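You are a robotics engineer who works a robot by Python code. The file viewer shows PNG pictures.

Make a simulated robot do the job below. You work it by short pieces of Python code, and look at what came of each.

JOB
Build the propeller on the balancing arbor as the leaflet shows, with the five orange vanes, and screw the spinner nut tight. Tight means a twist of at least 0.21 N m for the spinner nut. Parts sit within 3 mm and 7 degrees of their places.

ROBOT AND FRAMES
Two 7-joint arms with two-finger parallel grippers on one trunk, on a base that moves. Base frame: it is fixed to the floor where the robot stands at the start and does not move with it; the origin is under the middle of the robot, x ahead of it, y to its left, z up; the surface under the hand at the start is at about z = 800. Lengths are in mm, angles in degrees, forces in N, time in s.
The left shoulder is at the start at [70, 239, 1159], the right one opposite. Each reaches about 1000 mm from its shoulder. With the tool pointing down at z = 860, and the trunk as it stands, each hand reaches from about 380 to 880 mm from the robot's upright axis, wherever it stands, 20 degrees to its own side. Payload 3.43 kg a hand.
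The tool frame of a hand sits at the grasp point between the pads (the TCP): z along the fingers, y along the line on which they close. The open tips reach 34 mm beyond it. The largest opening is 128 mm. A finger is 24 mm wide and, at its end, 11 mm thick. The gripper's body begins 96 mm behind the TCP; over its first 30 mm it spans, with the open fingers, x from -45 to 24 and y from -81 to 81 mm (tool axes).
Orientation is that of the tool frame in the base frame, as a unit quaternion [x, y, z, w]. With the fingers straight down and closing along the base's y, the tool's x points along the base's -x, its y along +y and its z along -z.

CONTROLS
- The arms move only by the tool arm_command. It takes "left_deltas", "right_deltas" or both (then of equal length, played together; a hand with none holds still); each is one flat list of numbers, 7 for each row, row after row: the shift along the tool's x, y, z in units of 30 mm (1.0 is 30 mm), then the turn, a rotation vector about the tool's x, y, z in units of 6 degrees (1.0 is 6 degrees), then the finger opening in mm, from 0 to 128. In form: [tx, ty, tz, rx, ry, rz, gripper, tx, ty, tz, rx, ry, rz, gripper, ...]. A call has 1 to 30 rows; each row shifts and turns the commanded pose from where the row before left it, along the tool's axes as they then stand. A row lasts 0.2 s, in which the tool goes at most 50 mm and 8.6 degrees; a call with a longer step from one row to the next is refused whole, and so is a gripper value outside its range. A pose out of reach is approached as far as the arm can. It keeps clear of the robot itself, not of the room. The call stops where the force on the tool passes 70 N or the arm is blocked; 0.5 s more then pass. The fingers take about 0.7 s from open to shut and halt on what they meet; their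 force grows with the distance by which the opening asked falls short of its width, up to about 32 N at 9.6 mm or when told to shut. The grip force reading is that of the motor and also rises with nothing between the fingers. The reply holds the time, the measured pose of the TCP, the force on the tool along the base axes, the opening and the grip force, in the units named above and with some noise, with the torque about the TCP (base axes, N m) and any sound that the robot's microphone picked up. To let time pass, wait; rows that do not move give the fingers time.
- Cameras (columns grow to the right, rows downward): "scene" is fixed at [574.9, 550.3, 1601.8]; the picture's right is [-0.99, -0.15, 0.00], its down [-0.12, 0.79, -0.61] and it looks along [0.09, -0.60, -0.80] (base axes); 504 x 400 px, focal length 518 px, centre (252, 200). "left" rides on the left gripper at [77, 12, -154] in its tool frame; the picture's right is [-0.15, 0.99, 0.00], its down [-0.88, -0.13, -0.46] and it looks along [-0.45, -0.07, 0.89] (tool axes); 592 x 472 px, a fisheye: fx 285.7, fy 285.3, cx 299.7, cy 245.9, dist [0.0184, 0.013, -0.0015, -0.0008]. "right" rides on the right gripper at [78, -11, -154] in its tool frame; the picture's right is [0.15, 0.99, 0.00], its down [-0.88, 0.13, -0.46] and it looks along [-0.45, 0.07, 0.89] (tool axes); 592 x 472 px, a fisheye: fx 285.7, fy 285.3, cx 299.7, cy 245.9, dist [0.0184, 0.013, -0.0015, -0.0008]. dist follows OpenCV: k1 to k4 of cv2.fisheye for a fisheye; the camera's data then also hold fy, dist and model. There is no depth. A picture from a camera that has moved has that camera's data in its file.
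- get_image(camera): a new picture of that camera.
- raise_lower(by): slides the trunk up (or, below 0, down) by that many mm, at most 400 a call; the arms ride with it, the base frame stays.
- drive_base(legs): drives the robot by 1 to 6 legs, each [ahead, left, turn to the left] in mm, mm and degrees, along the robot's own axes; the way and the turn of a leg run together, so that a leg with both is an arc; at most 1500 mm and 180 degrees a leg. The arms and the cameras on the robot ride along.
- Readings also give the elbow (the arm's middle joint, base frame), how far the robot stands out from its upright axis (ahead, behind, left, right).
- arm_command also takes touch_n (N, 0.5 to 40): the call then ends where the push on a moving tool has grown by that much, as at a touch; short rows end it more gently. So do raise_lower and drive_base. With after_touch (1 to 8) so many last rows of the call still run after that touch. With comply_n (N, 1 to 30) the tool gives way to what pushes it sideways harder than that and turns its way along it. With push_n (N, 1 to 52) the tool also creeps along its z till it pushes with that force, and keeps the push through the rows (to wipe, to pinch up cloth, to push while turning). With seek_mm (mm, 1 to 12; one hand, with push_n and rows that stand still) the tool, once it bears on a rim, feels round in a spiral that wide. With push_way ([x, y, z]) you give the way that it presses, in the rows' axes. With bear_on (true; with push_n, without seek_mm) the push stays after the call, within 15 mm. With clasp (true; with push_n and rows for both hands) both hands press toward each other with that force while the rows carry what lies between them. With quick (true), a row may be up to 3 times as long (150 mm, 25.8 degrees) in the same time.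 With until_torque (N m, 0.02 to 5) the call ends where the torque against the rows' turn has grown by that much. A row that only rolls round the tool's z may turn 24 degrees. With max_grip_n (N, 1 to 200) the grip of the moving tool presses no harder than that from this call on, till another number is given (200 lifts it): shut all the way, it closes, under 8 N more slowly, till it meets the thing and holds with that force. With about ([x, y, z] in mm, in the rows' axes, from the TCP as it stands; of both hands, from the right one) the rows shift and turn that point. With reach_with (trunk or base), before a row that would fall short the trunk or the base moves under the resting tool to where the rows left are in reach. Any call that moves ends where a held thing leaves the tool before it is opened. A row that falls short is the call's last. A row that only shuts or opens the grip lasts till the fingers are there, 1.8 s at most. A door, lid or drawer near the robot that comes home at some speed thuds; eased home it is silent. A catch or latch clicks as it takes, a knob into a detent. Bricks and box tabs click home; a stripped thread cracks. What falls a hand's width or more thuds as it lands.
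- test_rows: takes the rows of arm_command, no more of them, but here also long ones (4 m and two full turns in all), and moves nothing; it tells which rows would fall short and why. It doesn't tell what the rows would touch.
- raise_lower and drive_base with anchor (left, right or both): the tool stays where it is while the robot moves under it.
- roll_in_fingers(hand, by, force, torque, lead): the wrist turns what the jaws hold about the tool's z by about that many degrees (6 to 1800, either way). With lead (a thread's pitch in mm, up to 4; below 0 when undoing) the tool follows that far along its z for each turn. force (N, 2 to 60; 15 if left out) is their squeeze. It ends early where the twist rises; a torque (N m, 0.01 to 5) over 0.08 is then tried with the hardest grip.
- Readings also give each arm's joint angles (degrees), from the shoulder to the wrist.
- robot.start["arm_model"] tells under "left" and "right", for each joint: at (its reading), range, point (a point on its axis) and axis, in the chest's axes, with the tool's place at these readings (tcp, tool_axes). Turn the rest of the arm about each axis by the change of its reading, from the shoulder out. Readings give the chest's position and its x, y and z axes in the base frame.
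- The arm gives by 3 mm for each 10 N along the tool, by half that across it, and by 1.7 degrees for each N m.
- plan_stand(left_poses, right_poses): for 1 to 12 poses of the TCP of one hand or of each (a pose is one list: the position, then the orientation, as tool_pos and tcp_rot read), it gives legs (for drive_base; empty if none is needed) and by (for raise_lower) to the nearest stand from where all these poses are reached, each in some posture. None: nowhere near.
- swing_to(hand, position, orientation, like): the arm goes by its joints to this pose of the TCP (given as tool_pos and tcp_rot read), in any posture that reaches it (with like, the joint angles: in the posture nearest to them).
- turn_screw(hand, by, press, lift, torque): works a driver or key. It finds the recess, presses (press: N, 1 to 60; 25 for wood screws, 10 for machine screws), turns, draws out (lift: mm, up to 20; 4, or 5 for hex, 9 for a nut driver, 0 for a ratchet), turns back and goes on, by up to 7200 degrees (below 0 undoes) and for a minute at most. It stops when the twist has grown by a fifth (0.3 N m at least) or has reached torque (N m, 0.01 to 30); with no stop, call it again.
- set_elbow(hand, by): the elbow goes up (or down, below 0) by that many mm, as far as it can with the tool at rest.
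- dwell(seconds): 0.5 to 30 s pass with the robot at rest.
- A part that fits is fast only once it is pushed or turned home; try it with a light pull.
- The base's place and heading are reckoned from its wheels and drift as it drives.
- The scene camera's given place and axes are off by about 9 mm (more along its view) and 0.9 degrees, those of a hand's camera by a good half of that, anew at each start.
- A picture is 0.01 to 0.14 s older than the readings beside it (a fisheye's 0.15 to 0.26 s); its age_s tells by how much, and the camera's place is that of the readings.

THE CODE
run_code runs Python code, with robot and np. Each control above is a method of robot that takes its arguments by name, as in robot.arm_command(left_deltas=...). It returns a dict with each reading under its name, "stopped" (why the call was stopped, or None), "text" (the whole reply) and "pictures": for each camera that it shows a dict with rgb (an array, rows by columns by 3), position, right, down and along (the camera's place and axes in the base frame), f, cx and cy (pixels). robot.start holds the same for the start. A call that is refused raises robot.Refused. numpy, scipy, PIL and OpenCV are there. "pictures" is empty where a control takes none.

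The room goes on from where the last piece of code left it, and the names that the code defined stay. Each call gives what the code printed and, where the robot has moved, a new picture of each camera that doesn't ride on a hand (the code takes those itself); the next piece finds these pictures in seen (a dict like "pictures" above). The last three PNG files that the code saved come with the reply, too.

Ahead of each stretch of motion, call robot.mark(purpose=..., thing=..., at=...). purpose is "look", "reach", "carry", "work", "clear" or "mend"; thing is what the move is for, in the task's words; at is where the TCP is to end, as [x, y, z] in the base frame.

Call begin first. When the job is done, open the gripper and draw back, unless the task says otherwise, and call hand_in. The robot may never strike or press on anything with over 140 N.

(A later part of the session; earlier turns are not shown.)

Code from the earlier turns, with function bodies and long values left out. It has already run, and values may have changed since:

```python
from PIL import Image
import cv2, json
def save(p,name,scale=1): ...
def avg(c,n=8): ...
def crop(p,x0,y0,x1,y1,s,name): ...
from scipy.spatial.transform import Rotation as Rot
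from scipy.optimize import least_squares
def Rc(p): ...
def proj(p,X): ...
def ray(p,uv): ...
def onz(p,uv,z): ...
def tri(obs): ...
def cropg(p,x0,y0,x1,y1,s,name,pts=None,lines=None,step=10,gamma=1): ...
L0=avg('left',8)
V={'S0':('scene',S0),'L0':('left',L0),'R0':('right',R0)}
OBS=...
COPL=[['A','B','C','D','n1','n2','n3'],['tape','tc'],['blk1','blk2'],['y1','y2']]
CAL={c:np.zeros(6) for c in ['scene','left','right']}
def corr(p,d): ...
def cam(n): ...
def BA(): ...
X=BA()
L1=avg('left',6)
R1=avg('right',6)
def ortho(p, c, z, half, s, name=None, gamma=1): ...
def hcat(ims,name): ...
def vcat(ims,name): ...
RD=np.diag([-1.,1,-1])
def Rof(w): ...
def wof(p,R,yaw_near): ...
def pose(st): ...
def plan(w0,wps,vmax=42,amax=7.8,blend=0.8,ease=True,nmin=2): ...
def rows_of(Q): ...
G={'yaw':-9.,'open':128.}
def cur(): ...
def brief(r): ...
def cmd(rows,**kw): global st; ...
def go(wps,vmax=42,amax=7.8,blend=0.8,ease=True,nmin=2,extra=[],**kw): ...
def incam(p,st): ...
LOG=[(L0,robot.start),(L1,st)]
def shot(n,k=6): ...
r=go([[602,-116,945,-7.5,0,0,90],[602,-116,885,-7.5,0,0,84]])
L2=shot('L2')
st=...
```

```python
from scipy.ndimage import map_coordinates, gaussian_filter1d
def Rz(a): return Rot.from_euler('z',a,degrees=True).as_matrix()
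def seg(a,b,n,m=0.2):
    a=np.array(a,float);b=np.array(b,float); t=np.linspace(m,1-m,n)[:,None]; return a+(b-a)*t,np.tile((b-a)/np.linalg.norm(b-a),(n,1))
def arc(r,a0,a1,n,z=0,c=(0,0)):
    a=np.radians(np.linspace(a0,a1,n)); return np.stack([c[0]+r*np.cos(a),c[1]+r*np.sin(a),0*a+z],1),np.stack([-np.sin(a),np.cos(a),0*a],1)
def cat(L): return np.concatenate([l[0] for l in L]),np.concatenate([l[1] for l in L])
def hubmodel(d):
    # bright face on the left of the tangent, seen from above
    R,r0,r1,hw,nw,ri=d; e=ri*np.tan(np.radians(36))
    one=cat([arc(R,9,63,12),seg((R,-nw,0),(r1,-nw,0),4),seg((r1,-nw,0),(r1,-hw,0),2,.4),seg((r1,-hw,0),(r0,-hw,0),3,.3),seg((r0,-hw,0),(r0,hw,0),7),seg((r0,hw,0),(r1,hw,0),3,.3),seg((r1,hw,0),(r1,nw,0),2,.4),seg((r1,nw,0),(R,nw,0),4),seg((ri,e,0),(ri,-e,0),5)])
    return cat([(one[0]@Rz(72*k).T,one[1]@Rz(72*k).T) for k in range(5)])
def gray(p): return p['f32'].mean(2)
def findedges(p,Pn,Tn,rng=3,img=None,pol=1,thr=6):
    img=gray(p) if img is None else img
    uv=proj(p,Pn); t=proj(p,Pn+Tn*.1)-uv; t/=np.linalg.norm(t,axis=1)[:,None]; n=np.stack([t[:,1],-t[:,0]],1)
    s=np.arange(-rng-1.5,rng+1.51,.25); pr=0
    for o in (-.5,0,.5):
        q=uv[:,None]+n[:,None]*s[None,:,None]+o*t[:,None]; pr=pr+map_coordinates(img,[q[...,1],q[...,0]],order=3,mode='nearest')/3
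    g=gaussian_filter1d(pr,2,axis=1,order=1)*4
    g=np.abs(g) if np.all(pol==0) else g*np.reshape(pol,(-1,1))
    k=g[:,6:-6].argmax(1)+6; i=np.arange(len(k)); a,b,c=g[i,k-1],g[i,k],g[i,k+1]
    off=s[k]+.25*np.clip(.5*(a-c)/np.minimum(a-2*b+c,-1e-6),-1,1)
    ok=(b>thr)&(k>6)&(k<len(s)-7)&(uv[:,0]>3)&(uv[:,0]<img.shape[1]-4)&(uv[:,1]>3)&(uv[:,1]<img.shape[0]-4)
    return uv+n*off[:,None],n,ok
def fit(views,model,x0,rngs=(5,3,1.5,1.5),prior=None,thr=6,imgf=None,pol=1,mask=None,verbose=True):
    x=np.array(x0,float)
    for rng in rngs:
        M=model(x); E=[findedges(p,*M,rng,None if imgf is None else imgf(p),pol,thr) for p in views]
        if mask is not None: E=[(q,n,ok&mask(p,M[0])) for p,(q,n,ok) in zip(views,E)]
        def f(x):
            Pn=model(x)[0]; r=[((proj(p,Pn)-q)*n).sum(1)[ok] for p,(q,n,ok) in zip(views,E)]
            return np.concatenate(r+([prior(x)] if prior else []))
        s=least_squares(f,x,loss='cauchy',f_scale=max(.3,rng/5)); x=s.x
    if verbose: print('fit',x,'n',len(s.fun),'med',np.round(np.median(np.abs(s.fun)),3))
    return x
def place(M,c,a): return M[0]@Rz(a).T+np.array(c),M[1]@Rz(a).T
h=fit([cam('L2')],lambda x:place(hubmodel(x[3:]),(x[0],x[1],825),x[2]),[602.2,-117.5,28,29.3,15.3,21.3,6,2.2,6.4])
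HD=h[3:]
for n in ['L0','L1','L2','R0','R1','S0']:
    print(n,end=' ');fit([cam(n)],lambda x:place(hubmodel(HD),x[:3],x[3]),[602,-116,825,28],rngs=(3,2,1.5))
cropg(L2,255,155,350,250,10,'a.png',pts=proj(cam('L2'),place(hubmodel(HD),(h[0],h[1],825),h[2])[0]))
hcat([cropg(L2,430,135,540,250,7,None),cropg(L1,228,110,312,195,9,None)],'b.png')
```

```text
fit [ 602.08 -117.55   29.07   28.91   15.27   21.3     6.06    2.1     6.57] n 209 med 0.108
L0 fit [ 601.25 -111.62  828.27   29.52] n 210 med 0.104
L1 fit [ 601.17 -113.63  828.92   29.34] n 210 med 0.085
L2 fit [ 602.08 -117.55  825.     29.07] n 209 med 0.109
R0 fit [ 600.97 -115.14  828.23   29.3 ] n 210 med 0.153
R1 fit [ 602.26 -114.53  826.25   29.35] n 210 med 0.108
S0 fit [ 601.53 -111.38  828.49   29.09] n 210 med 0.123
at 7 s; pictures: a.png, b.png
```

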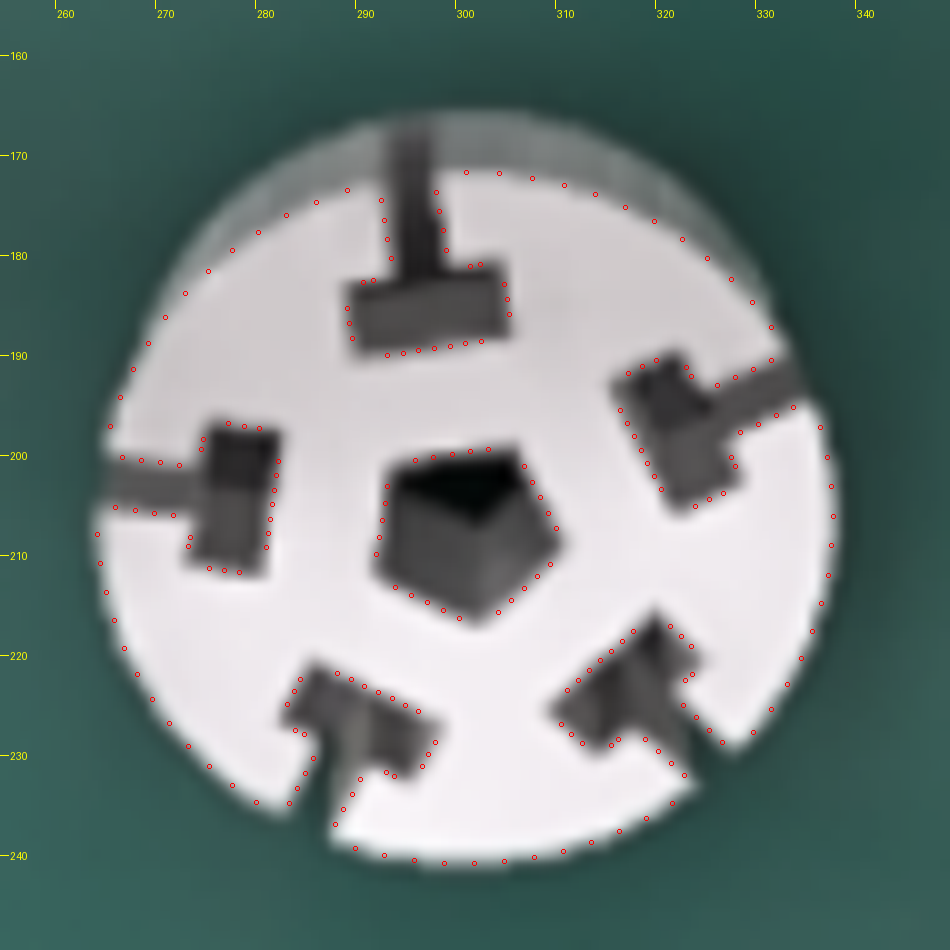

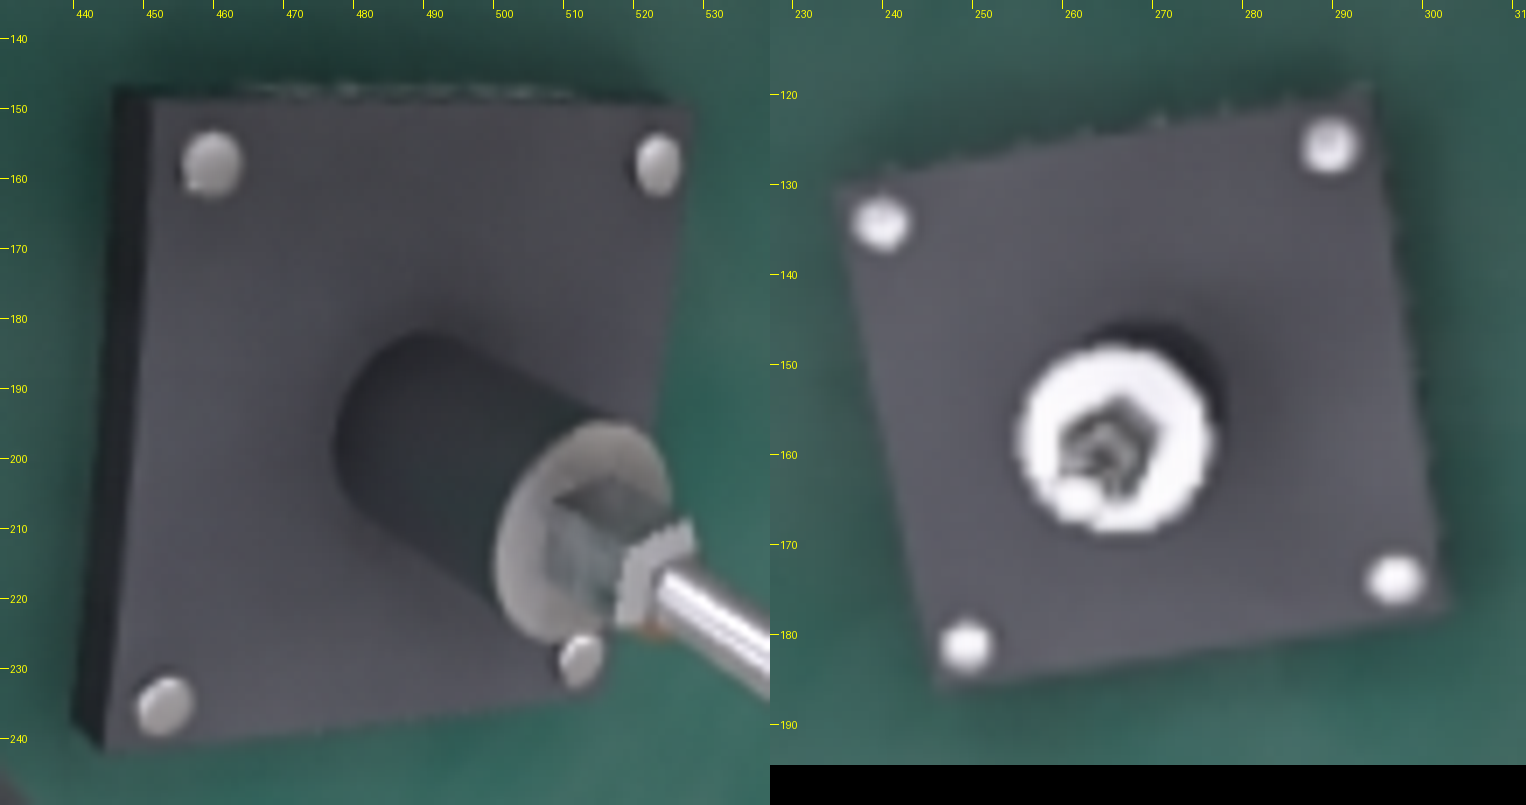

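```python
CT=dict(L0); Rt=Rot.from_rotvec(np.radians([-20.0,-23.28,96.35])).as_matrix()
CT['position']=np.array([77.2,12,-153.6]); CT['right'],CT['down'],CT['along']=Rt.T
def toolcam(p):
    q=corr(CT,CAL['left']); q['rgb']=p['rgb'];q['f32']=p['f32']; return q
def tips(o): return [(a,b*o/2,34) for a in(-12,12) for b in (-1,1)]
a=hcat([cropg(L0,185,205,235,260,12,None,pts=proj(toolcam(L1),tips(127.9)),step=5,gamma=.6),cropg(L0,380,180,430,235,12,None,pts=proj(toolcam(L1),tips(127.9)),step=5,gamma=.6)],None)
b=hcat([cropg(L2,205,200,255,255,12,None,pts=proj(toolcam(L1),tips(84.9)),step=5,gamma=.6),cropg(L2,350,180,400,235,12,None,pts=proj(toolcam(L1),tips(84.9)),step=5,gamma=.6)],None)
vcat([a,b],'a.png')
```

```text
at 7 s; pictures: a.png
```

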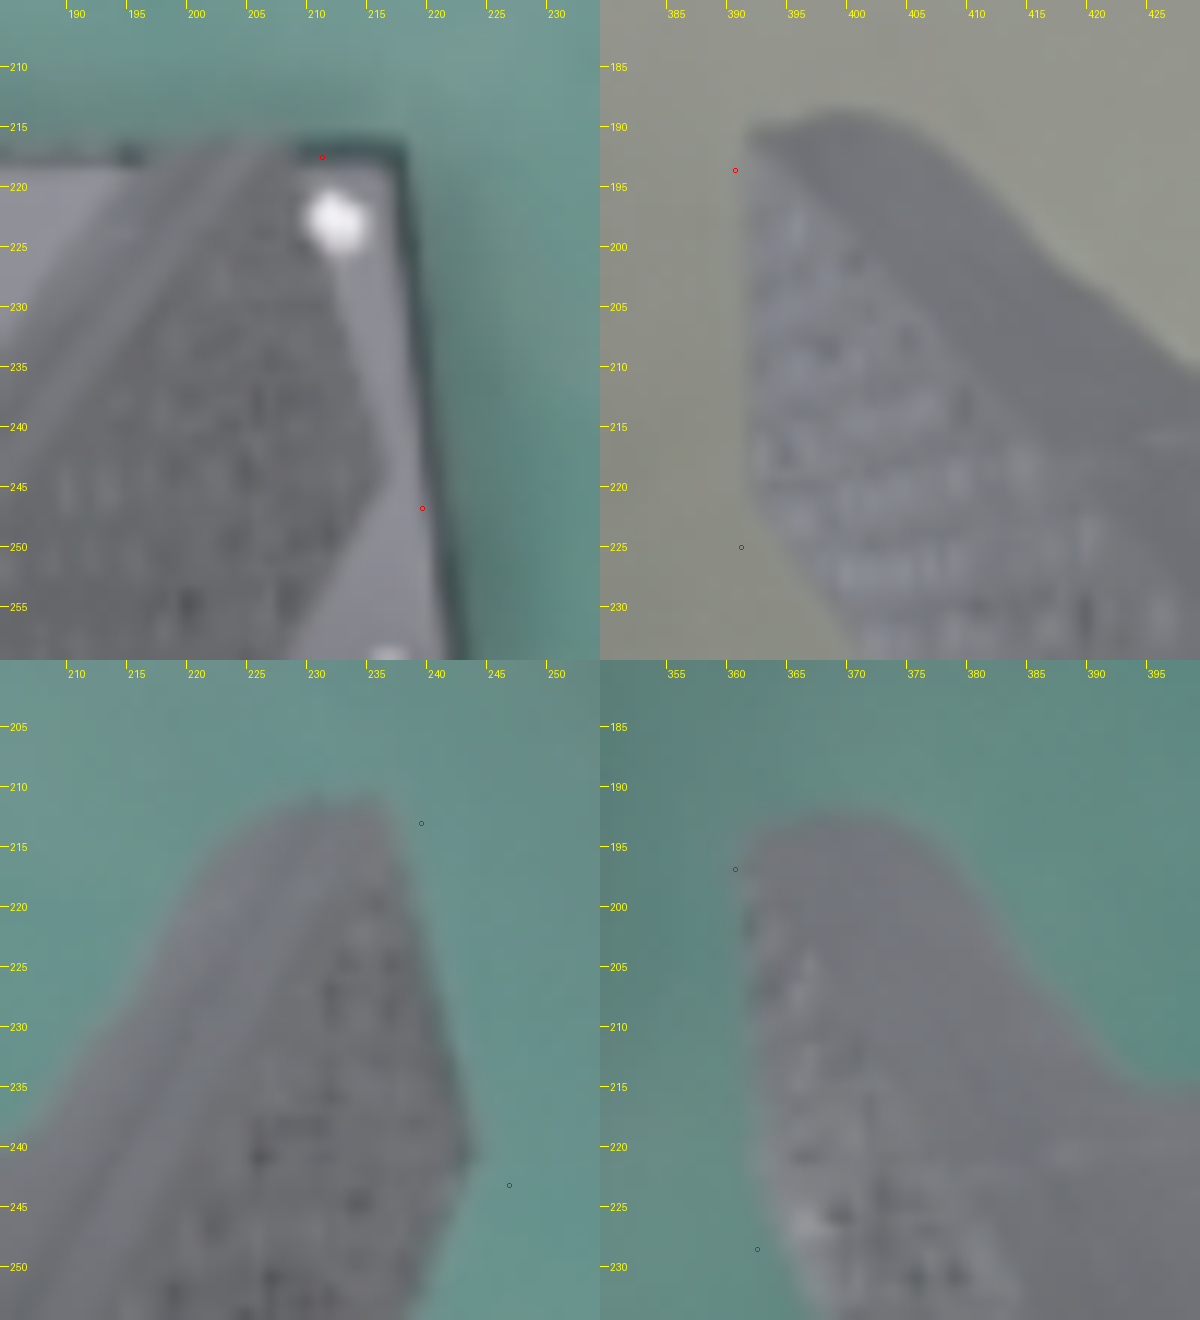

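```python
def screw(p,Xs,r=4.0):
    x=fit([p],lambda x:arc(x[2],0,345,24,Xs[2],x[:2]),[Xs[0],Xs[1],r],rngs=(3,2,1.5),prior=lambda x:np.array([(x[2]-r)*2]),verbose=False)
    return proj(p,[x[0],x[1],Xs[2]])[0],x
for v,ns in [('L1','ABCD'),('L2','ABD'),('R1','ABCD'),('L0','BCD'),('R0','AD'),('S0','ABCD')]:
    for n in ns:
        uv,x=screw(cam(v),X[n]); OBS[n][v]=tuple(uv); print(v,n,uv,x)
    hh=fit([cam(v)],lambda x:place(hubmodel(HD),x[:3],x[3]),[602,-116,825,29],rngs=(3,2,1.5),verbose=False)
    OBS['hub'][v]=tuple(proj(cam(v),hh[:3])[0])
OBS['C']['L2']=(512.6,228.8)
for v,ns in [('L1',['n1','n2']),('L2',['n1','n2']),('R1',['n1','n2','n3'])]:
    for n in ns:
        uv,x=screw(cam(v),X[n]); OBS[n][v]=tuple(uv); print(v,n,uv,x)
for v in ['L0','L1','R1','S0']:
    x=fit([cam(v)],lambda x:arc(x[2],0,355,72,820.3,x[:2]),[725.6,244,30],rngs=(3,2,1.5)); OBS['plate'][v]=tuple(proj(cam(v),[x[0],x[1],820.3])[0])
TIP=[(127.9,-12,-1,(216.8,244)),(127.9,12,1,(391.5,190.2)),(127.9,-12,1,(391.8,221.5)),(84.9,12,-1,(236.7,210.5)),(84.9,-12,-1,(244.2,241)),(84.9,12,1,(361.2,193.7)),(84.9,-12,1,(362.6,225))]
DV={}
def shiftv(p,d):
    q=dict(p); q['position']=p['position']+d[:3]; q['right'],q['down'],q['along']=(Rot.from_rotvec(np.radians(d[3:])).as_matrix()@Rc(p)).T; return q
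def cam0(n): return corr(V[n][1],CAL[V[n][0]])
def cam(n): return shiftv(cam0(n),DV.get(n,np.zeros(6)))
def BA(sp=.7,sr=.07,show=True):
    names=list(OBS); cs=list(CAL); vs=[v for v in V if any(v in o for o in OBS.values())]; k=18+6*len(vs)+3
    x0=np.concatenate([CAL[c] for c in cs]+[DV.get(v,np.zeros(6)) for v in vs]+[np.zeros(3)]+[tri([(cam(v),uv) for v,uv in OBS[n].items()])[0] for n in names])
    def f(x):
        res=[]; D={c:x[6*i:6*i+6] for i,c in enumerate(cs)}; X=dict(zip(names,x[k:].reshape(-1,3)))
        for j,v in enumerate(vs):
            c,p=V[v]; d=x[18+6*j:24+6*j]; ns=[n for n in names if v in OBS[n]]
            res.append(((proj(shiftv(corr(p,D[c]),d),[X[n] for n in ns])-np.array([OBS[n][v] for n in ns]))/0.2).ravel())
            res.append(d/[sp,sp,sp,sr,sr,sr])
        res.append(D['scene']/[5,5,8,.55,.55,.55]);res.append(D['left']/[3,3,4,.3,.3,.3]);res.append(D['right']/[3,3,4,.3,.3,.3])
        e=x[k-3:k]; res.append(e/[.5,1,1])
        res.append(((proj(corr(CT,D['left']),[(a+e[0],b*(o/2+e[1]),34+e[2]) for o,a,b,_ in TIP])-np.array([t[3] for t in TIP]))/1.0).ravel())
        for g in COPL:
            z=np.array([X[n][2] for n in g]); res.append((z-z.mean())/0.2)
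        return np.concatenate(res)
    s=least_squares(f,x0,loss='soft_l1',f_scale=2)
    for i,c in enumerate(cs): CAL[c]=s.x[6*i:6*i+6]; print(c,CAL[c])
    for j,v in enumerate(vs): DV[v]=s.x[18+6*j:24+6*j]; print(v,DV[v])
    print('tip',s.x[k-3:k],'cost',s.cost)
    X=dict(zip(names,s.x[k:].reshape(-1,3)))
    if show:
        for n in names: print(n,X[n],'max res',np.round(max(np.abs(proj(cam(v),X[n])[0]-uv).max() for v,uv in OBS[n].items()),2))
    return X
X=BA()
```

```text
L1 A [249.32 181.32] [666.9   14.67   3.8 ]
L1 B [239.9  134.36] [594.31  26.1    3.98]
L1 C [297.05 173.93] [678.29  87.69   3.94]
L1 D [289.66 125.72] [605.74  99.18   4.  ]
L2 A [453.05 235.45] [668.1   12.67   4.24]
L2 B [459.81 158.07] [595.69  24.42   4.05]
L2 D [523.61 158.14] [607.53  97.41   4.05]
R1 A [471.49 226.54] [667.5  16.9   3.9]
R1 B [484.55 188.42] [594.71  28.12   3.41]
R1 C [499.48 231.69] [677.39  88.65   2.76]
R1 D [512.85 196.72] [605.94 100.69   3.33]
L0 B [172.44 223.14] [595.2   26.34   3.78]
L0 C [217.36 261.51] [679.18  87.37   4.13]
L0 D [212.61 223.09] [606.62  99.18   3.88]
R0 A [374.76 273.64] [667.49  15.39   3.99]
R0 D [426.61 249.33] [605.81  99.66   3.64]
S0 A [245.9  215.54] [666.87  15.2    3.94]
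S0 B [284.21 224.45] [594.55  26.13   4.02]
S0 C [233.85 248.21] [678.22  87.65   3.82]
S0 D [273.55 258.01] [606.24  98.71   3.91]
L1 n1 [ 35.95 180.46] [ 496.9  -411.75    3.99]
L1 n2 [ 52.55 224.41] [ 595.29 -426.93    3.58]
L2 n1 [ 24.36 198.87] [ 497.45 -412.03    3.9 ]
L2 n2 [ 56.75 273.6 ] [ 595.25 -426.71    4.08]
R1 n1 [220.71 123.13] [ 500.24 -407.87    3.82]
R1 n2 [216.65 186.85] [ 597.7  -422.75    3.82]
R1 n3 [ 95.18 177.38] [ 562.81 -650.83    3.71]
fit [726.55 243.97  29.1 ] n 72 med 0.079
fit [726.43 244.64  29.32] n 58 med 0.065
fit [726.07 246.88  29.11] n 72 med 0.068
fit [725.68 243.79  29.  ] n 72 med 0.088
scene [-0.28  4.55 -7.51 -0.64 -0.14  1.44]
left [-0.52  2.01  5.36 -0.49 -0.09 -0.32]
right [-1.66  1.61 -2.64  0.14  0.3   0.33]
S0 [-0.01  0.1  -0.01  0.01 -0.01 -0.01]
L0 [-0.43 -0.01  0.26 -0.04  0.01 -0.06]
R0 [ 0.19  0.35 -0.21  0.03  0.01  0.09]
L1 [ 0.4  -0.6  -0.57  0.02 -0.03 -0.02]
R1 [-0.2  -0.41  0.32 -0.01  0.01 -0.11]
L2 [ 0.05  0.56  0.17 -0.   -0.    0.13]
tip [0.06 0.63 0.05] cost 31.374014811418526
A [671.35  13.88 812.5 ] max res 0.09
B [598.61  25.37 812.49] max res 0.1
C [682.71  86.72 812.45] max res 0.46
D [610.18  98.41 812.47] max res 0.32
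hub [ 605.69 -116.81  822.94] max res 0.23
plate [730.77 243.72 818.87] max res 0.16
n1 [ 501.27 -412.31  812.5 ] max res 0.13
n2 [ 599.43 -427.63  812.46] max res 0.38
n3 [ 563.22 -657.46  812.45] max res 0.14
blk1 [ 576.91 -336.85  821.36] max res 0.16
blk2 [ 584.98 -285.43  821.35] max res 0.06
br1 [ 624.28 -345.06  821.01] max res 0.05
br2 [ 631.8  -290.92  822.92] max res 0.13
y1 [ 529.57 -328.83  823.67] max res 0.21
y2 [ 537.78 -277.67  823.67] max res 0.08
wc [ 719.08 -277.44  808.9 ] max res 0.26
tape [ 487.02 -208.97  799.01] max res 0.17
tc [572.96 355.56 798.98] max res 0.09
at 7 s; pictures: none, as the robot has not moved
```

```python
robot.mark(purpose="reach",thing="hub",at=[605,-116,841])
r=go([[605,-116,841,-7.2,0,0,72]],vmax=25,extra=[[0,0,0,0,0,0,0]])
L3=shot('L3'); print(incam(L3,st))
h=fit([cam('L3')],lambda x:place(hubmodel(HD),x[:3],x[3]),[605,-116.8,825,29])
cropg(L3,0,0,592,400,2,'L3.png',pts=proj(cam('L3'),list(X.values())),step=50)
```

```text
t 8.8 w [ 602.9  -116.8   838.4    -7.11    0.01    0.23] F [0.3, -0.8, 0.5] M [-0.01, -0.02, 0.0] open 56.8 31.7 stop None J [82.7, 22.2, -94.1, 112.7, 81.1, -86.3, 93.0]
(array([  76.26,   11.08, -151.4 ]), array([-20.  , -23.2 ,  96.34]))
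fit [ 605.07 -117.64  821.95   29.25] n 209 med 0.118
at 9 s; pictures: scene, L3.png
```

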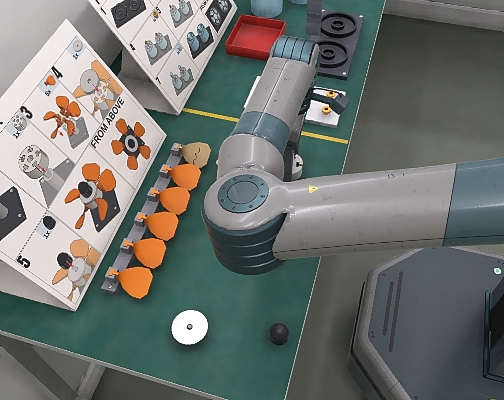

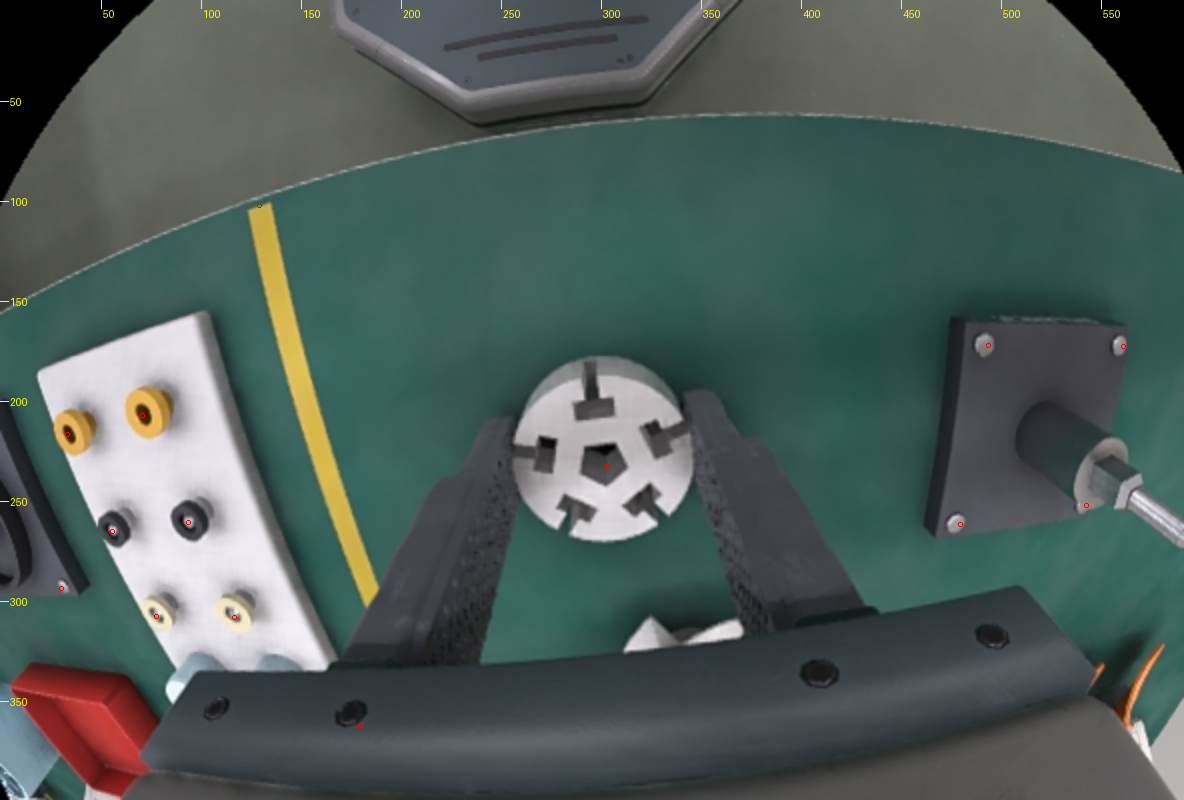

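```python
def addscrews(v,ns):
    for n in ns:
        uv,x=screw(cam(v),X[n]); OBS[n][v]=tuple(uv); print(v,n,uv,x)
addscrews('L3','ABD'); addscrews('L3',['n2'])
X=BA(show=False)
AC=np.mean([X[n] for n in 'ABCD'],0); d=X['A']+X['C']-X['B']-X['D']; AA=np.degrees(np.arctan2(d[1],d[0])); print(AC,AA,X['hub'])
fl=fit([cam(v) for v in ['L1','L2','R1','S0']],lambda x:arc(x[3],0,355,72,x[2],x[:2]),[AC[0],AC[1],853,14.5],rngs=(3,2,1.5))
def pent(ri,z,a,c): 
    return np.array([[c[0]+ri/np.cos(np.radians(36))*np.cos(np.radians(a+36+72*k)),c[1]+ri/np.cos(np.radians(36))*np.sin(np.radians(a+36+72*k)),z] for k in range(6)])
print(tri([(cam('L2'),(546.5,233)),(cam('L1'),(261.5,164.7)),(cam('R1'),(519,229)),(cam('S0'),(258.9,210.3))]))
def arblines(p,zp,zs,a): return [proj(p,pent(6.2,z,a,AC)) for z in (fl[2],zp)]+[proj(p,arc(4,0,360,30,zs,AC)[0]),proj(p,arc(fl[3],0,360,40,fl[2],AC)[0])]
hcat([cropg(L2,490,185,560,245,10,None,lines=arblines(cam('L2'),868,900,AA-90)),cropg(L3,522,210,592,280,10,None,lines=arblines(cam('L3'),868,900,AA-90))],'a.png')
```

```text
L3 A [477.5  261.37] [670.21  11.74   4.09]
L3 B [491.86 172.13] [598.26  23.44   4.12]
L3 D [559.38 172.35] [609.59  96.08   4.06]
L3 n2 [ 31.46 292.94] [ 598.87 -424.2     3.92]
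scene [-0.48  4.84 -8.6  -0.64 -0.15  1.47]
left [-0.43  1.83  5.43 -0.55 -0.11 -0.32]
right [-2.38  1.47 -2.51  0.14  0.29  0.34]
S0 [-0.01  0.1  -0.01  0.01 -0.01 -0.01]
L0 [-0.53  0.17  0.09 -0.02  0.03 -0.06]
R0 [ 0.11  0.43 -0.22  0.04  0.01  0.09]
L1 [ 0.46 -0.67 -0.71  0.04 -0.04 -0.02]
R1 [-0.13 -0.55  0.33 -0.02  0.   -0.11]
L2 [ 0.19  0.01 -0.39  0.01  0.01  0.12]
L3 [-0.1   0.44  1.02 -0.05 -0.02 -0.01]
tip [0.04 0.61 0.04] cost 34.83516726722284
[641.2   55.85 811.34] -9.114459790620302 [ 606.05 -117.4   821.86]
fit [641.48  55.94 848.07  14.21] n 267 med 0.14
(array([641.39,  55.51, 891.22]), [array([0.1, 0.3]), array([-0.2,  0. ]), array([-0. ,  0.1]), array([0.1, 0.2])])
at 9 s; pictures: a.png
```

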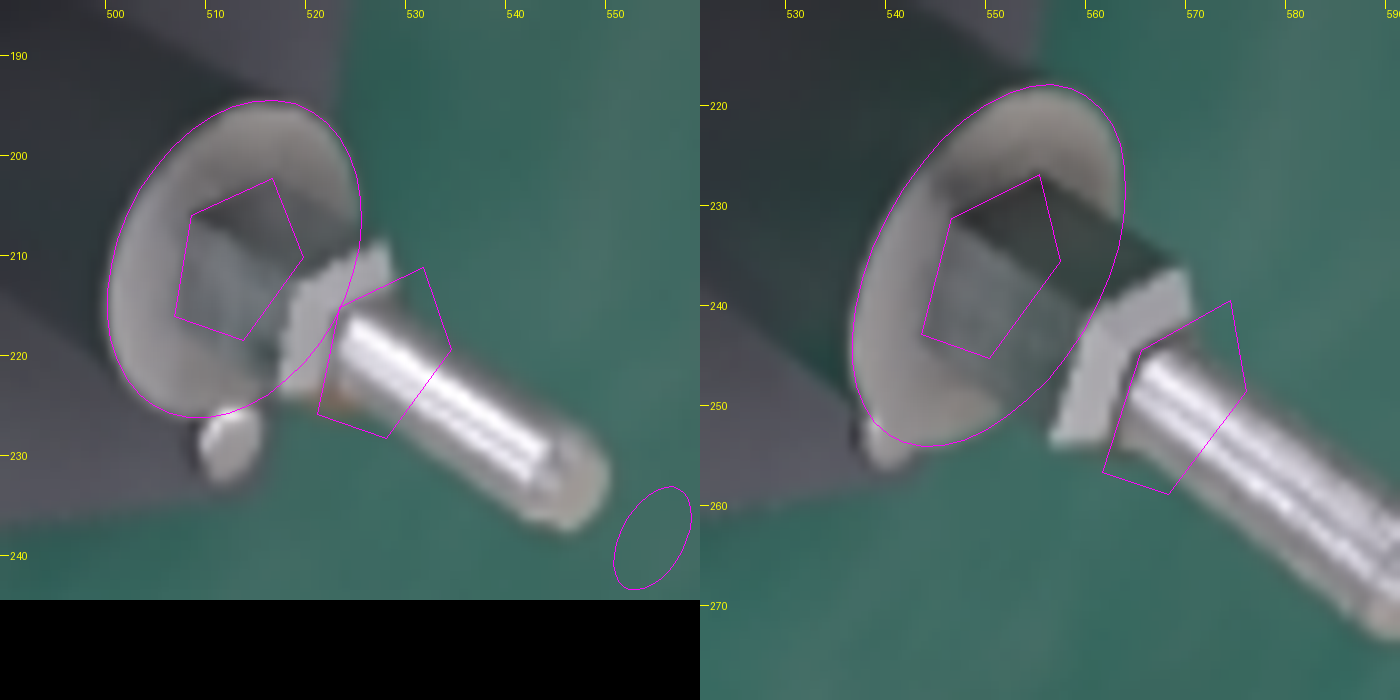

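```python
def toolpose(n):
    c=cam(n); ct=corr(CT,CAL['left']); R=Rc(c)@Rc(ct).T; return c['position']-R@ct['position'],R
h=fit([cam('L3')],lambda x:place(hubmodel(HD),x[:3],x[3]),[605,-116.8,822,29])
t,R=toolpose('L3'); print(wof(t,R,G['yaw'])); hub_t=R.T@(h[:3]-t); print(hub_t)
w3=wof(t,R,G['yaw']); yaw=w3[3]+(AA-90+144-h[3])
wt=np.array([0,0,0,yaw,w3[4],w3[5],0.]); wt[:3]=np.array([AC[0],AC[1],897+24])-Rof(wt)@hub_t
off=cur()[:6]-w3; print(wt,off)
wt[:6]+=off
c=cur()
robot.mark(purpose="carry",thing="hub",at=[float(wt[0]),float(wt[1]),float(wt[2]-49)])
r=go([[c[0],c[1],c[2]+45,c[3],c[4],c[5],0],[wt[0]-14,wt[1]-70,wt[2]+14,wt[3]-3,wt[4],wt[5],0],[*wt[:2],wt[2]+12,*wt[3:]],wt],vmax=36)
L4=shot('L4'); print(incam(L4,st))
h=fit([cam('L4')],lambda x:place(hubmodel(HD),x[:3],x[3]),[AC[0],AC[1],921,45])
cropg(L4,0,0,592,400,2,'L4.png',pts=proj(cam('L4'),list(X.values())),step=50)
```

```text
fit [ 605.03 -117.32  823.01   29.23] n 209 med 0.115
[ 603.57 -117.34  837.19   -7.09    0.01    0.25]
[-1.51  0.2  14.18]
[639.79  55.43 935.18   8.56   0.01   0.25   0.  ] [-0.67  0.54  1.21 -0.02  0.01 -0.02]
t 12.0 w [639.9   55.4  937.     8.72   0.11   0.01] F [-0.2, 0.8, -0.9] M [-0.01, 0.0, 0.0] open 56.8 32.1 stop None J [90.2, 46.3, -87.5, 121.1, 91.4, -92.0, 92.6]
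(array([  77.91,   11.64, -152.61]), array([-19.89, -23.28,  96.41]))
fit [640.5   55.05 921.78  45.01] n 208 med 0.133
at 12 s; pictures: scene, L4.png
```

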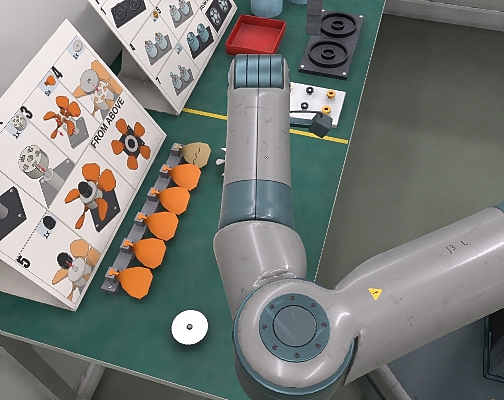

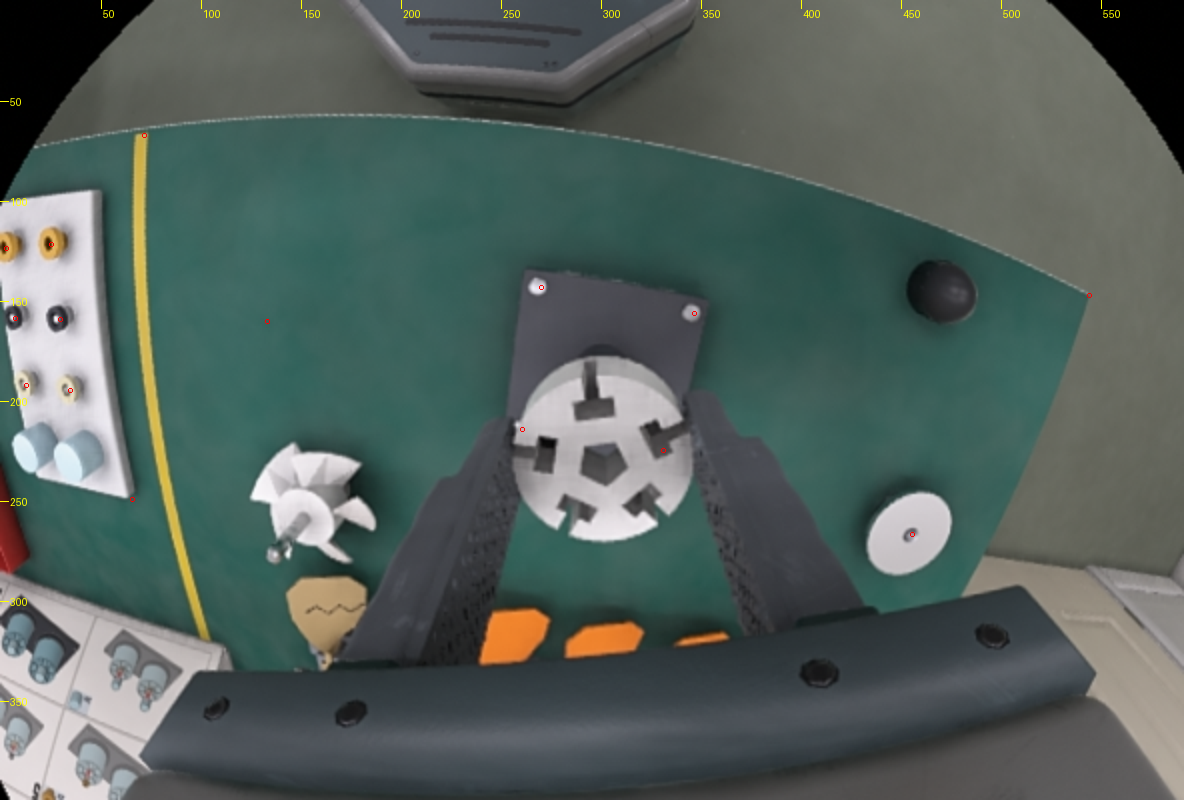

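```python
def adddisc(v,n,r,X0=None):
    X0=X[n] if X0 is None else X0
    x=fit([cam(v)],lambda x:arc(x[2],0,355,72,X0[2],x[:2]),[X0[0],X0[1],r],rngs=(4,3,2,1.5),verbose=False); OBS.setdefault(n,{})[v]=tuple(proj(cam(v),[x[0],x[1],X0[2]])[0]); print(v,n,x)
addscrews('L4','BD'); adddisc('L4','plate',29)
b1=tri([(cam('S0'),(268.2,77.7)),(cam('R1'),(266.5,233))])[0]; b2=tri([(cam('S0'),(261.8,93)),(cam('R1'),(299,237.5))])[0]; print(b1,b2)
for v in ['S0','L0','L1','R1','L4']:
    adddisc(v,'b1',13,b1); adddisc(v,'b2',13,b2)
adddisc('L2','b1',13,b1)
COPL.append(['b1','b2'])
X=BA()
AC=np.mean([X[n] for n in 'ABCD'],0); d=X['A']+X['C']-X['B']-X['D']; AA=np.degrees(np.arctan2(d[1],d[0])); print(AC,AA)
h=fit([cam('L4')],lambda x:place(hubmodel(HD),x[:3],x[3]),[AC[0],AC[1],921,45])
hh=fit([cam('L2')],lambda x:place(hubmodel(x[3:]),(x[0],x[1],X['hub'][2]),x[2]),[605,-117,29,*HD])
t,R=toolpose('L4'); print(wof(t,R,G['yaw']),R.T@(h[:3]-t))
```

```text
L4 B [268.33 142.73] [598.47  23.22   3.94]
L4 D [345.31 156.02] [610.39  96.9    4.  ]
L4 plate [731.95 242.36  29.31]
[ 671.36 -351.85  833.31] [ 680.13 -301.36  832.3 ]
S0 b1 [ 671.5  -351.99   14.84]
S0 b2 [ 679.46 -301.59   14.79]
L0 b1 [ 671.71 -352.02   15.16]
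L0 b2 [ 681.   -302.05   15.51]
L1 b1 [ 671.8  -352.72   15.04]
L1 b2 [ 680.09 -302.21   15.06]
R1 b1 [ 671.77 -352.53   14.68]
R1 b2 [ 680.2  -301.62   14.77]
L4 b1 [ 670.85 -355.91   15.05]
L4 b2 [ 679.4  -305.88   14.94]
L2 b1 [ 671.64 -352.5    15.  ]
scene [ 0.29  4.4  -8.63 -0.65 -0.21  1.54]
left [-0.43  1.82  6.24 -0.57 -0.1  -0.3 ]
right [-2.43  1.26 -2.05  0.12  0.26  0.37]
S0 [-0.02  0.1  -0.    0.01 -0.01 -0.01]
L0 [-0.58 -0.06  0.19 -0.04  0.02 -0.09]
R0 [ 0.12  0.38 -0.26  0.04  0.01  0.09]
L1 [ 0.4  -0.97 -0.58  0.03 -0.03 -0.04]
R1 [-0.15 -0.5   0.35 -0.02  0.   -0.11]
L2 [ 0.08 -0.16 -0.15 -0.    0.01  0.1 ]
L3 [-0.21  0.24  1.3  -0.05 -0.02 -0.03]
L4 [ 0.34  0.94 -0.59  0.03 -0.01  0.1 ]
tip [-0.06  0.41 -0.02] cost 41.06798075312203
A [672.22  13.04 811.  ] max res 0.16
B [599.31  24.63 811.05] max res 0.11
C [683.64  86.05 810.98] max res 0.46
D [610.94  97.9  810.99] max res 0.3
hub [ 606.27 -117.72  821.58] max res 0.22
plate [732.03 243.32 817.27] max res 0.12
n1 [ 501.43 -413.69  811.03] max res 0.16
n2 [ 599.81 -429.18  810.98] max res 0.4
n3 [ 563.32 -659.54  810.98] max res 0.16
blk1 [ 577.26 -338.2   819.98] max res 0.14
blk2 [ 585.38 -286.75  819.96] max res 0.08
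br1 [ 624.82 -347.07  819.27] max res 0.04
br2 [ 632.39 -292.78  821.2 ] max res 0.13
y1 [ 529.81 -330.08  822.28] max res 0.18
y2 [ 538.08 -278.84  822.27] max res 0.06
wc [ 719.75 -278.81  807.66] max res 0.2
tape [ 487.32 -209.99  797.45] max res 0.19
tc [573.91 355.49 797.41] max res 0.09
b1 [ 671.85 -352.9   832.81] max res 0.07
b2 [ 679.97 -301.74  832.73] max res 0.24
[641.53  55.41 811.01] -9.142816136044605
fit [641.27  56.23 920.52  45.09] n 208 med 0.137
fit [ 606.15 -117.7    29.17   29.11   15.37   21.44    6.1     2.12    6.62] n 209 med 0.098
[639.42  55.83 935.34   8.74   0.13   0.08] [-1.91  0.15 14.82]
at 12 s; pictures: none, as the robot has not moved
```

```python
c=cur(); w=c+[0.3,-0.8,-20,-0.2,0,0,0]; w2=w+[0,0,-32,0,0,0,0]
r=go([w,w2],vmax=5,ease=False,touch_n=6)
print(r['text'][:300])
L5=shot('L5'); DV['L5']=DV['L4'].copy()
addscrews('L5','BD'); adddisc('L5','plate',29)
def locate(v,sp=.8,sr=.08):
    ns=[n for n in OBS if v in OBS[n]]; c=cam0(v)
    s=least_squares(lambda d:np.r_[((proj(shiftv(c,d),[X[n] for n in ns])-np.array([OBS[n][v] for n in ns]))/.2).ravel(),d/[sp,sp,sp,sr,sr,sr]],np.zeros(6)); DV[v]=s.x; print(v,s.x,s.cost)
locate('L5')
h=fit([cam('L5')],lambda x:place(hubmodel(HD),x[:3],x[3]),[AC[0],AC[1],cur()[2]-16,45])
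cropg(L5,0,0,592,400,2,'L5.png',pts=proj(cam('L5'),list(X.values())),step=50)
```

```text
t 15.1 w [639.    55.2  889.3    8.26   0.22   0.13] F [0.3, 0.0, 0.6] M [0.04, -0.04, 0.01] open 56.8 32.0 stop stopped in row 11 (left hand): the force on the tool changed by as much as was asked; the commanded pose now lies on the row's line, as far along as the tool got J [87.0, 46.2, -90.9, 120.8, 86.6, -88.2, 91.9]
t: 15.1
left_tool_pos: [639.0, 55.2, 889.3]
left_tcp_rot: [-0.072, 0.997, -0.002, -0.001]
left_force: [0.3, 0.0, 0.6]
left_moment: [0.04, -0.04, 0.01]
left_opening: 56.8
left_grasp_force: 32.0
left_joint angles: [87.0, 46.2, -90.9, 120.8, 86.6, -88.2, 91.9]
left_elbow: [566.3, 386.7, 1139.5]
right_t
L5 B [262.6  150.54] [599.65  25.65   3.97]
L5 D [354.6  165.87] [611.52  98.94   4.14]
L5 plate [732.23 244.7   29.22]
L5 [-0.06  0.12 -0.51 -0.01  0.01  0.01] 1.4040165841235632
fit [641.09  55.12 873.13  44.56] n 205 med 0.136
at 15 s; pictures: scene, L5.png
```

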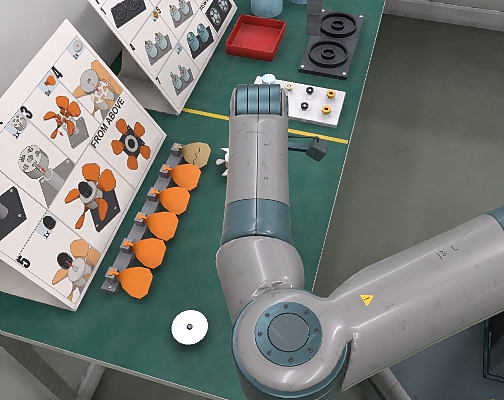

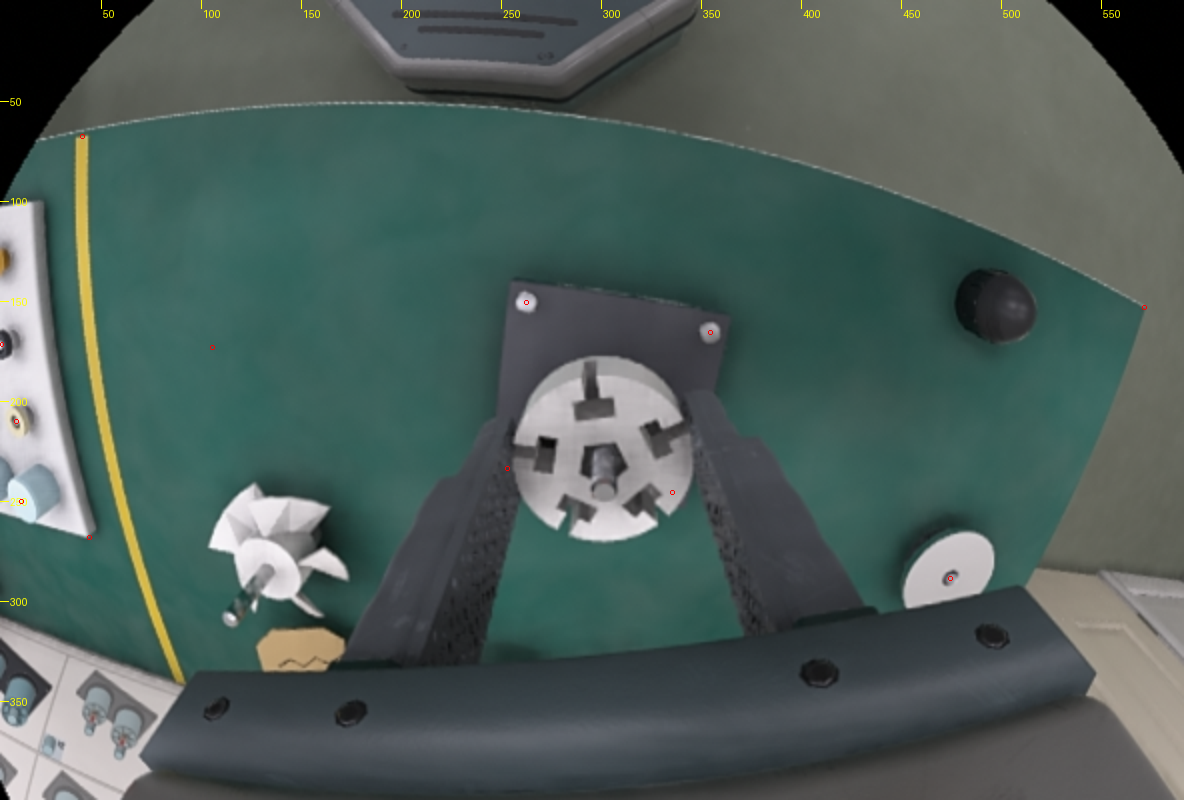

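```python
robot.mark(purpose="work",thing="hub",at=[639,55,887])
r=cmd([[0,0,0,0,0,0,0]]*3,push_n=10); brief(r); print(r['text'][-400:])
p=shot('L5b'); DV['L5b']=DV['L5'].copy(); addscrews('L5b','BD'); adddisc('L5b','plate',29); locate('L5b')
h=fit([cam('L5b')],lambda x:place(hubmodel(HD),x[:3],x[3]),[AC[0],AC[1],872,45])
for a,b,c in [((111,271.3),(377,272.5),(504.5,315)),((125.6,242.4),(343,277.3),(486.5,314.7))]:
    print(tri([(cam('S0'),a),(cam('L1'),b),(cam('R1'),c)]))
for a,b in [((152.3,276),(367.5,237)),((147,293),(383,232)),((149,268.5),(362.3,244.7)),((139.5,298.5),(388.3,236))]:
    print(tri([(cam('S0'),a),(cam('L1'),b)]))
print('leaflet',tri([(cam('S0'),(75,311)),(cam('L1'),(411,277))]),tri([(cam('S0'),(167,135)),(cam('L1'),(199,304))]))
hcat([ortho(cam('S0'),(845,150),826,65,5),ortho(cam('L1'),(845,150),826,65,5)],'a.png')
```

```text
t 15.9 w [639.    55.1  889.2    8.26   0.11   0.01] F [0.9, 2.1, 10.3] M [0.14, 0.09, 0.02] open 56.8 32.0 stop None J [86.9, 46.1, -90.9, 120.6, 86.5, -88.3, 91.9]
6, 34.4, -65.7, 116.6, -75.9, 111.9, -94.6]
right_elbow: [459.1, -591.8, 1186.5]
left joints allow a turn about the tool's z of: [260.0, -80.0]
trunk travel left (down, up): [-636.0, 304.0]
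robot x, y, heading: [99.3, -71.1, -8.9]
stands out: [562.0, 299.0, 595.0, 537.0]
chest position: [102.1, -71.8, 1155.4]
chest axes: [[0.9874, -0.158, -0.0032], [0.158, 0.9874, -0.0001], [0.0032, -0.0004, 1.0]]
L5b B [262.52 150.43] [598.78  24.25   3.95]
L5b D [354.57 165.9 ] [610.88  97.22   4.14]
L5b plate [731.14 241.72  29.05]
L5b [-0.    0.45  0.36  0.03 -0.02  0.06] 2.6995602297543217
fit [641.13  55.07 872.92  44.55] n 205 med 0.135
(array([882.06, 168.17, 830.6 ]), [array([-0.1,  0.1]), array([-0.1,  0.9]), array([ 0.2, -0.7])])
(array([872.92, 109.22, 831.03]), [array([-0. ,  0.1]), array([-0.1,  0.9]), array([ 0.1, -0.6])])
(array([811.2 , 165.63, 825.29]), [array([0.1, 0. ]), array([-0. ,  0.1])])
(array([814.74, 193.75, 816.44]), [array([0.1, 0.1]), array([-0. ,  0.2])])
(array([819.38, 154.32, 829.9 ]), [array([-0.2, -0.1]), array([ 0. , -0.2])])
(array([826.93, 202.54, 811.3 ]), [array([-0.1, -0.1]), array([ 0. , -0.2])])
leaflet (array([930.68, 235.05, 804.32]), [array([0., 0.]), array([-0.,  0.])]) (array([ 869.15, -178.37,  807.22]), [array([-0.3, -0.6]), array([ 0.3, -0.6])])
at 16 s; pictures: scene, a.png
```

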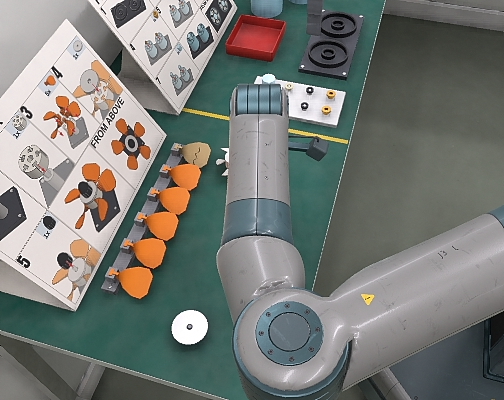

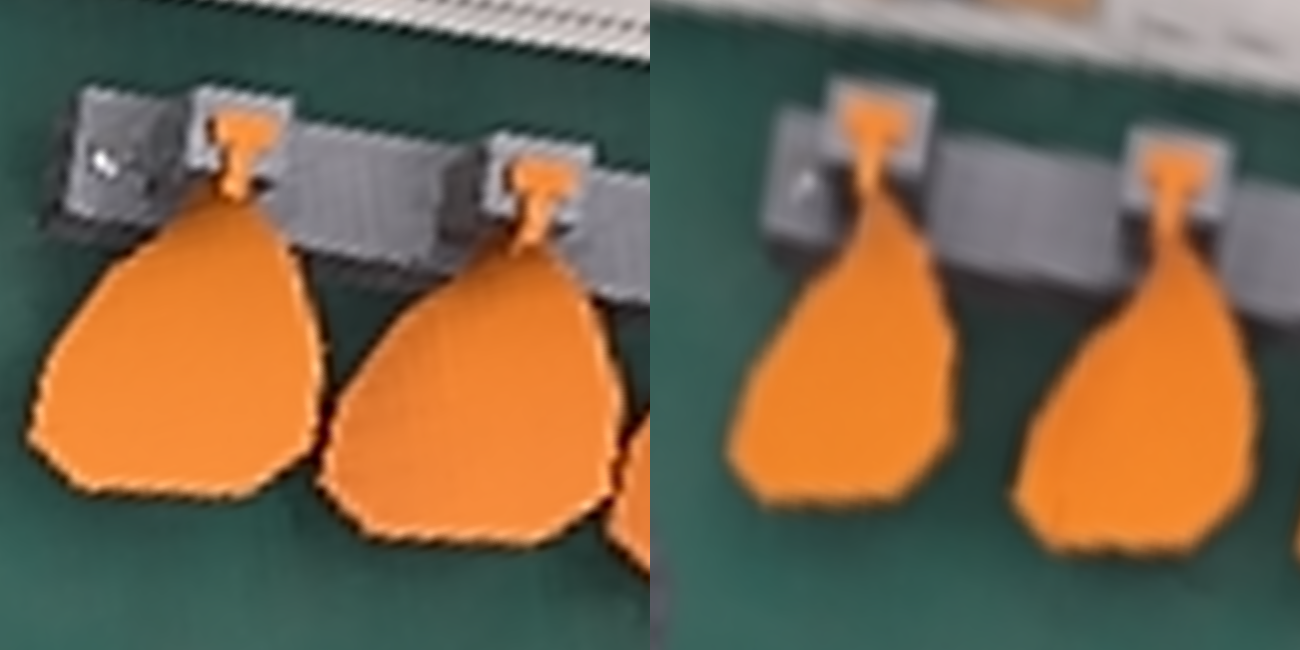

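```python
def uv_(phi): 
    u=np.array([np.cos(np.radians(phi)),np.sin(np.radians(phi)),0]); return u,np.array([u[1],-u[0],0])
def gpose(root,phi,tilt=-16,ug=52,zt=24,back=0,up=0,op=0):
    u,v=uv_(phi); w=np.array([0,0,0,phi,tilt,0,op],float); w[:3]=np.array(root)+u*ug+[0,0,-10+up]-Rof(w)[:,2]*(zt+back); return w
root1=np.array([882,168.2,830.8]); PH=AA-180
def slot(phi): return np.array([AC[0],AC[1],872.5])+uv_(phi)[0]*18.4
c=cur()
for phi in [44.9,-27.1,-99.1,-171.1,-243.1]:
    Q=plan(c,[c+[0,0,60,0,0,0,0],gpose(root1,PH),gpose(slot(phi),phi,up=60),gpose(slot(phi),phi)],vmax=80,amax=22,ease=False,blend=0.01)
    print(phi,len(Q),robot.test_rows(left_deltas=[float(x) for r in rows_of(Q) for x in r])['text'])
d=ray(cam('S0'),(66,19))[0]; u,v=uv_(PH); o=cam('S0')['position']; Pt=o+d*((np.array([869.15,-178.37,807])-o)@v)/(d@v); print(Pt,(Pt-root1)@u)
```

```text
44.9 23 every row is in reach
-27.1 19 every row is in reach
-99.1 16 every row is in reach
-171.1 16 every row is in reach
-243.1 15 every row is in reach
[1020.5  -202.73 1060.67] -195.67803824341513
at 16 s; pictures: scene
```

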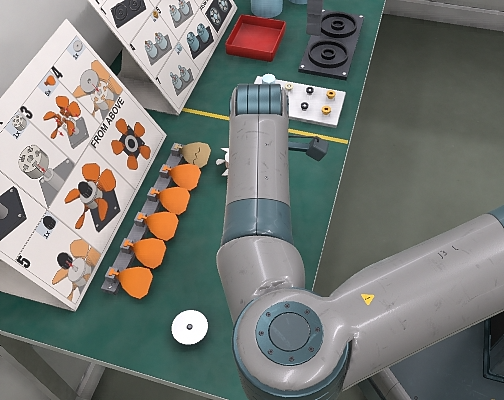

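```python
c=cur()
robot.mark(purpose="clear",thing="hub",at=[639,55,945])
r=cmd([[0,0,0,0,0,0,68]]); 
w=gpose(root1,PH,back=35,op=68)
robot.mark(purpose="reach",thing="first orange vane",at=[float(a) for a in gpose(root1,PH)[:3]])
c=cur()
r=go([c+[0,0,72,0,0,0,0],gpose(root1,PH,back=70,op=68)+[0,0,0,8,0,0,0],w],amax=8.3)
L6=shot('L6'); print(incam(L6,st)); print(w)
cropg(L6,0,0,592,400,2,'L6.png',pts=proj(cam('L6'),list(X.values())+[root1]),step=50)
```

```text
t 23.5 w [ 833.2   192.4   873.5  -189.15  -15.89    0.35] F [-0.6, 0.1, -0.5] M [-0.01, 0.02, 0.02] open 67.9 0.1 stop None J [82.3, 51.5, -85.5, 76.9, 99.9, -80.3, -156.3]
(array([  78.45,   10.71, -151.07]), array([-19.97, -23.32,  96.43]))
[ 833.24  192.52  877.51 -189.14  -16.      0.     68.  ]
at 24 s; pictures: scene, L6.png
```

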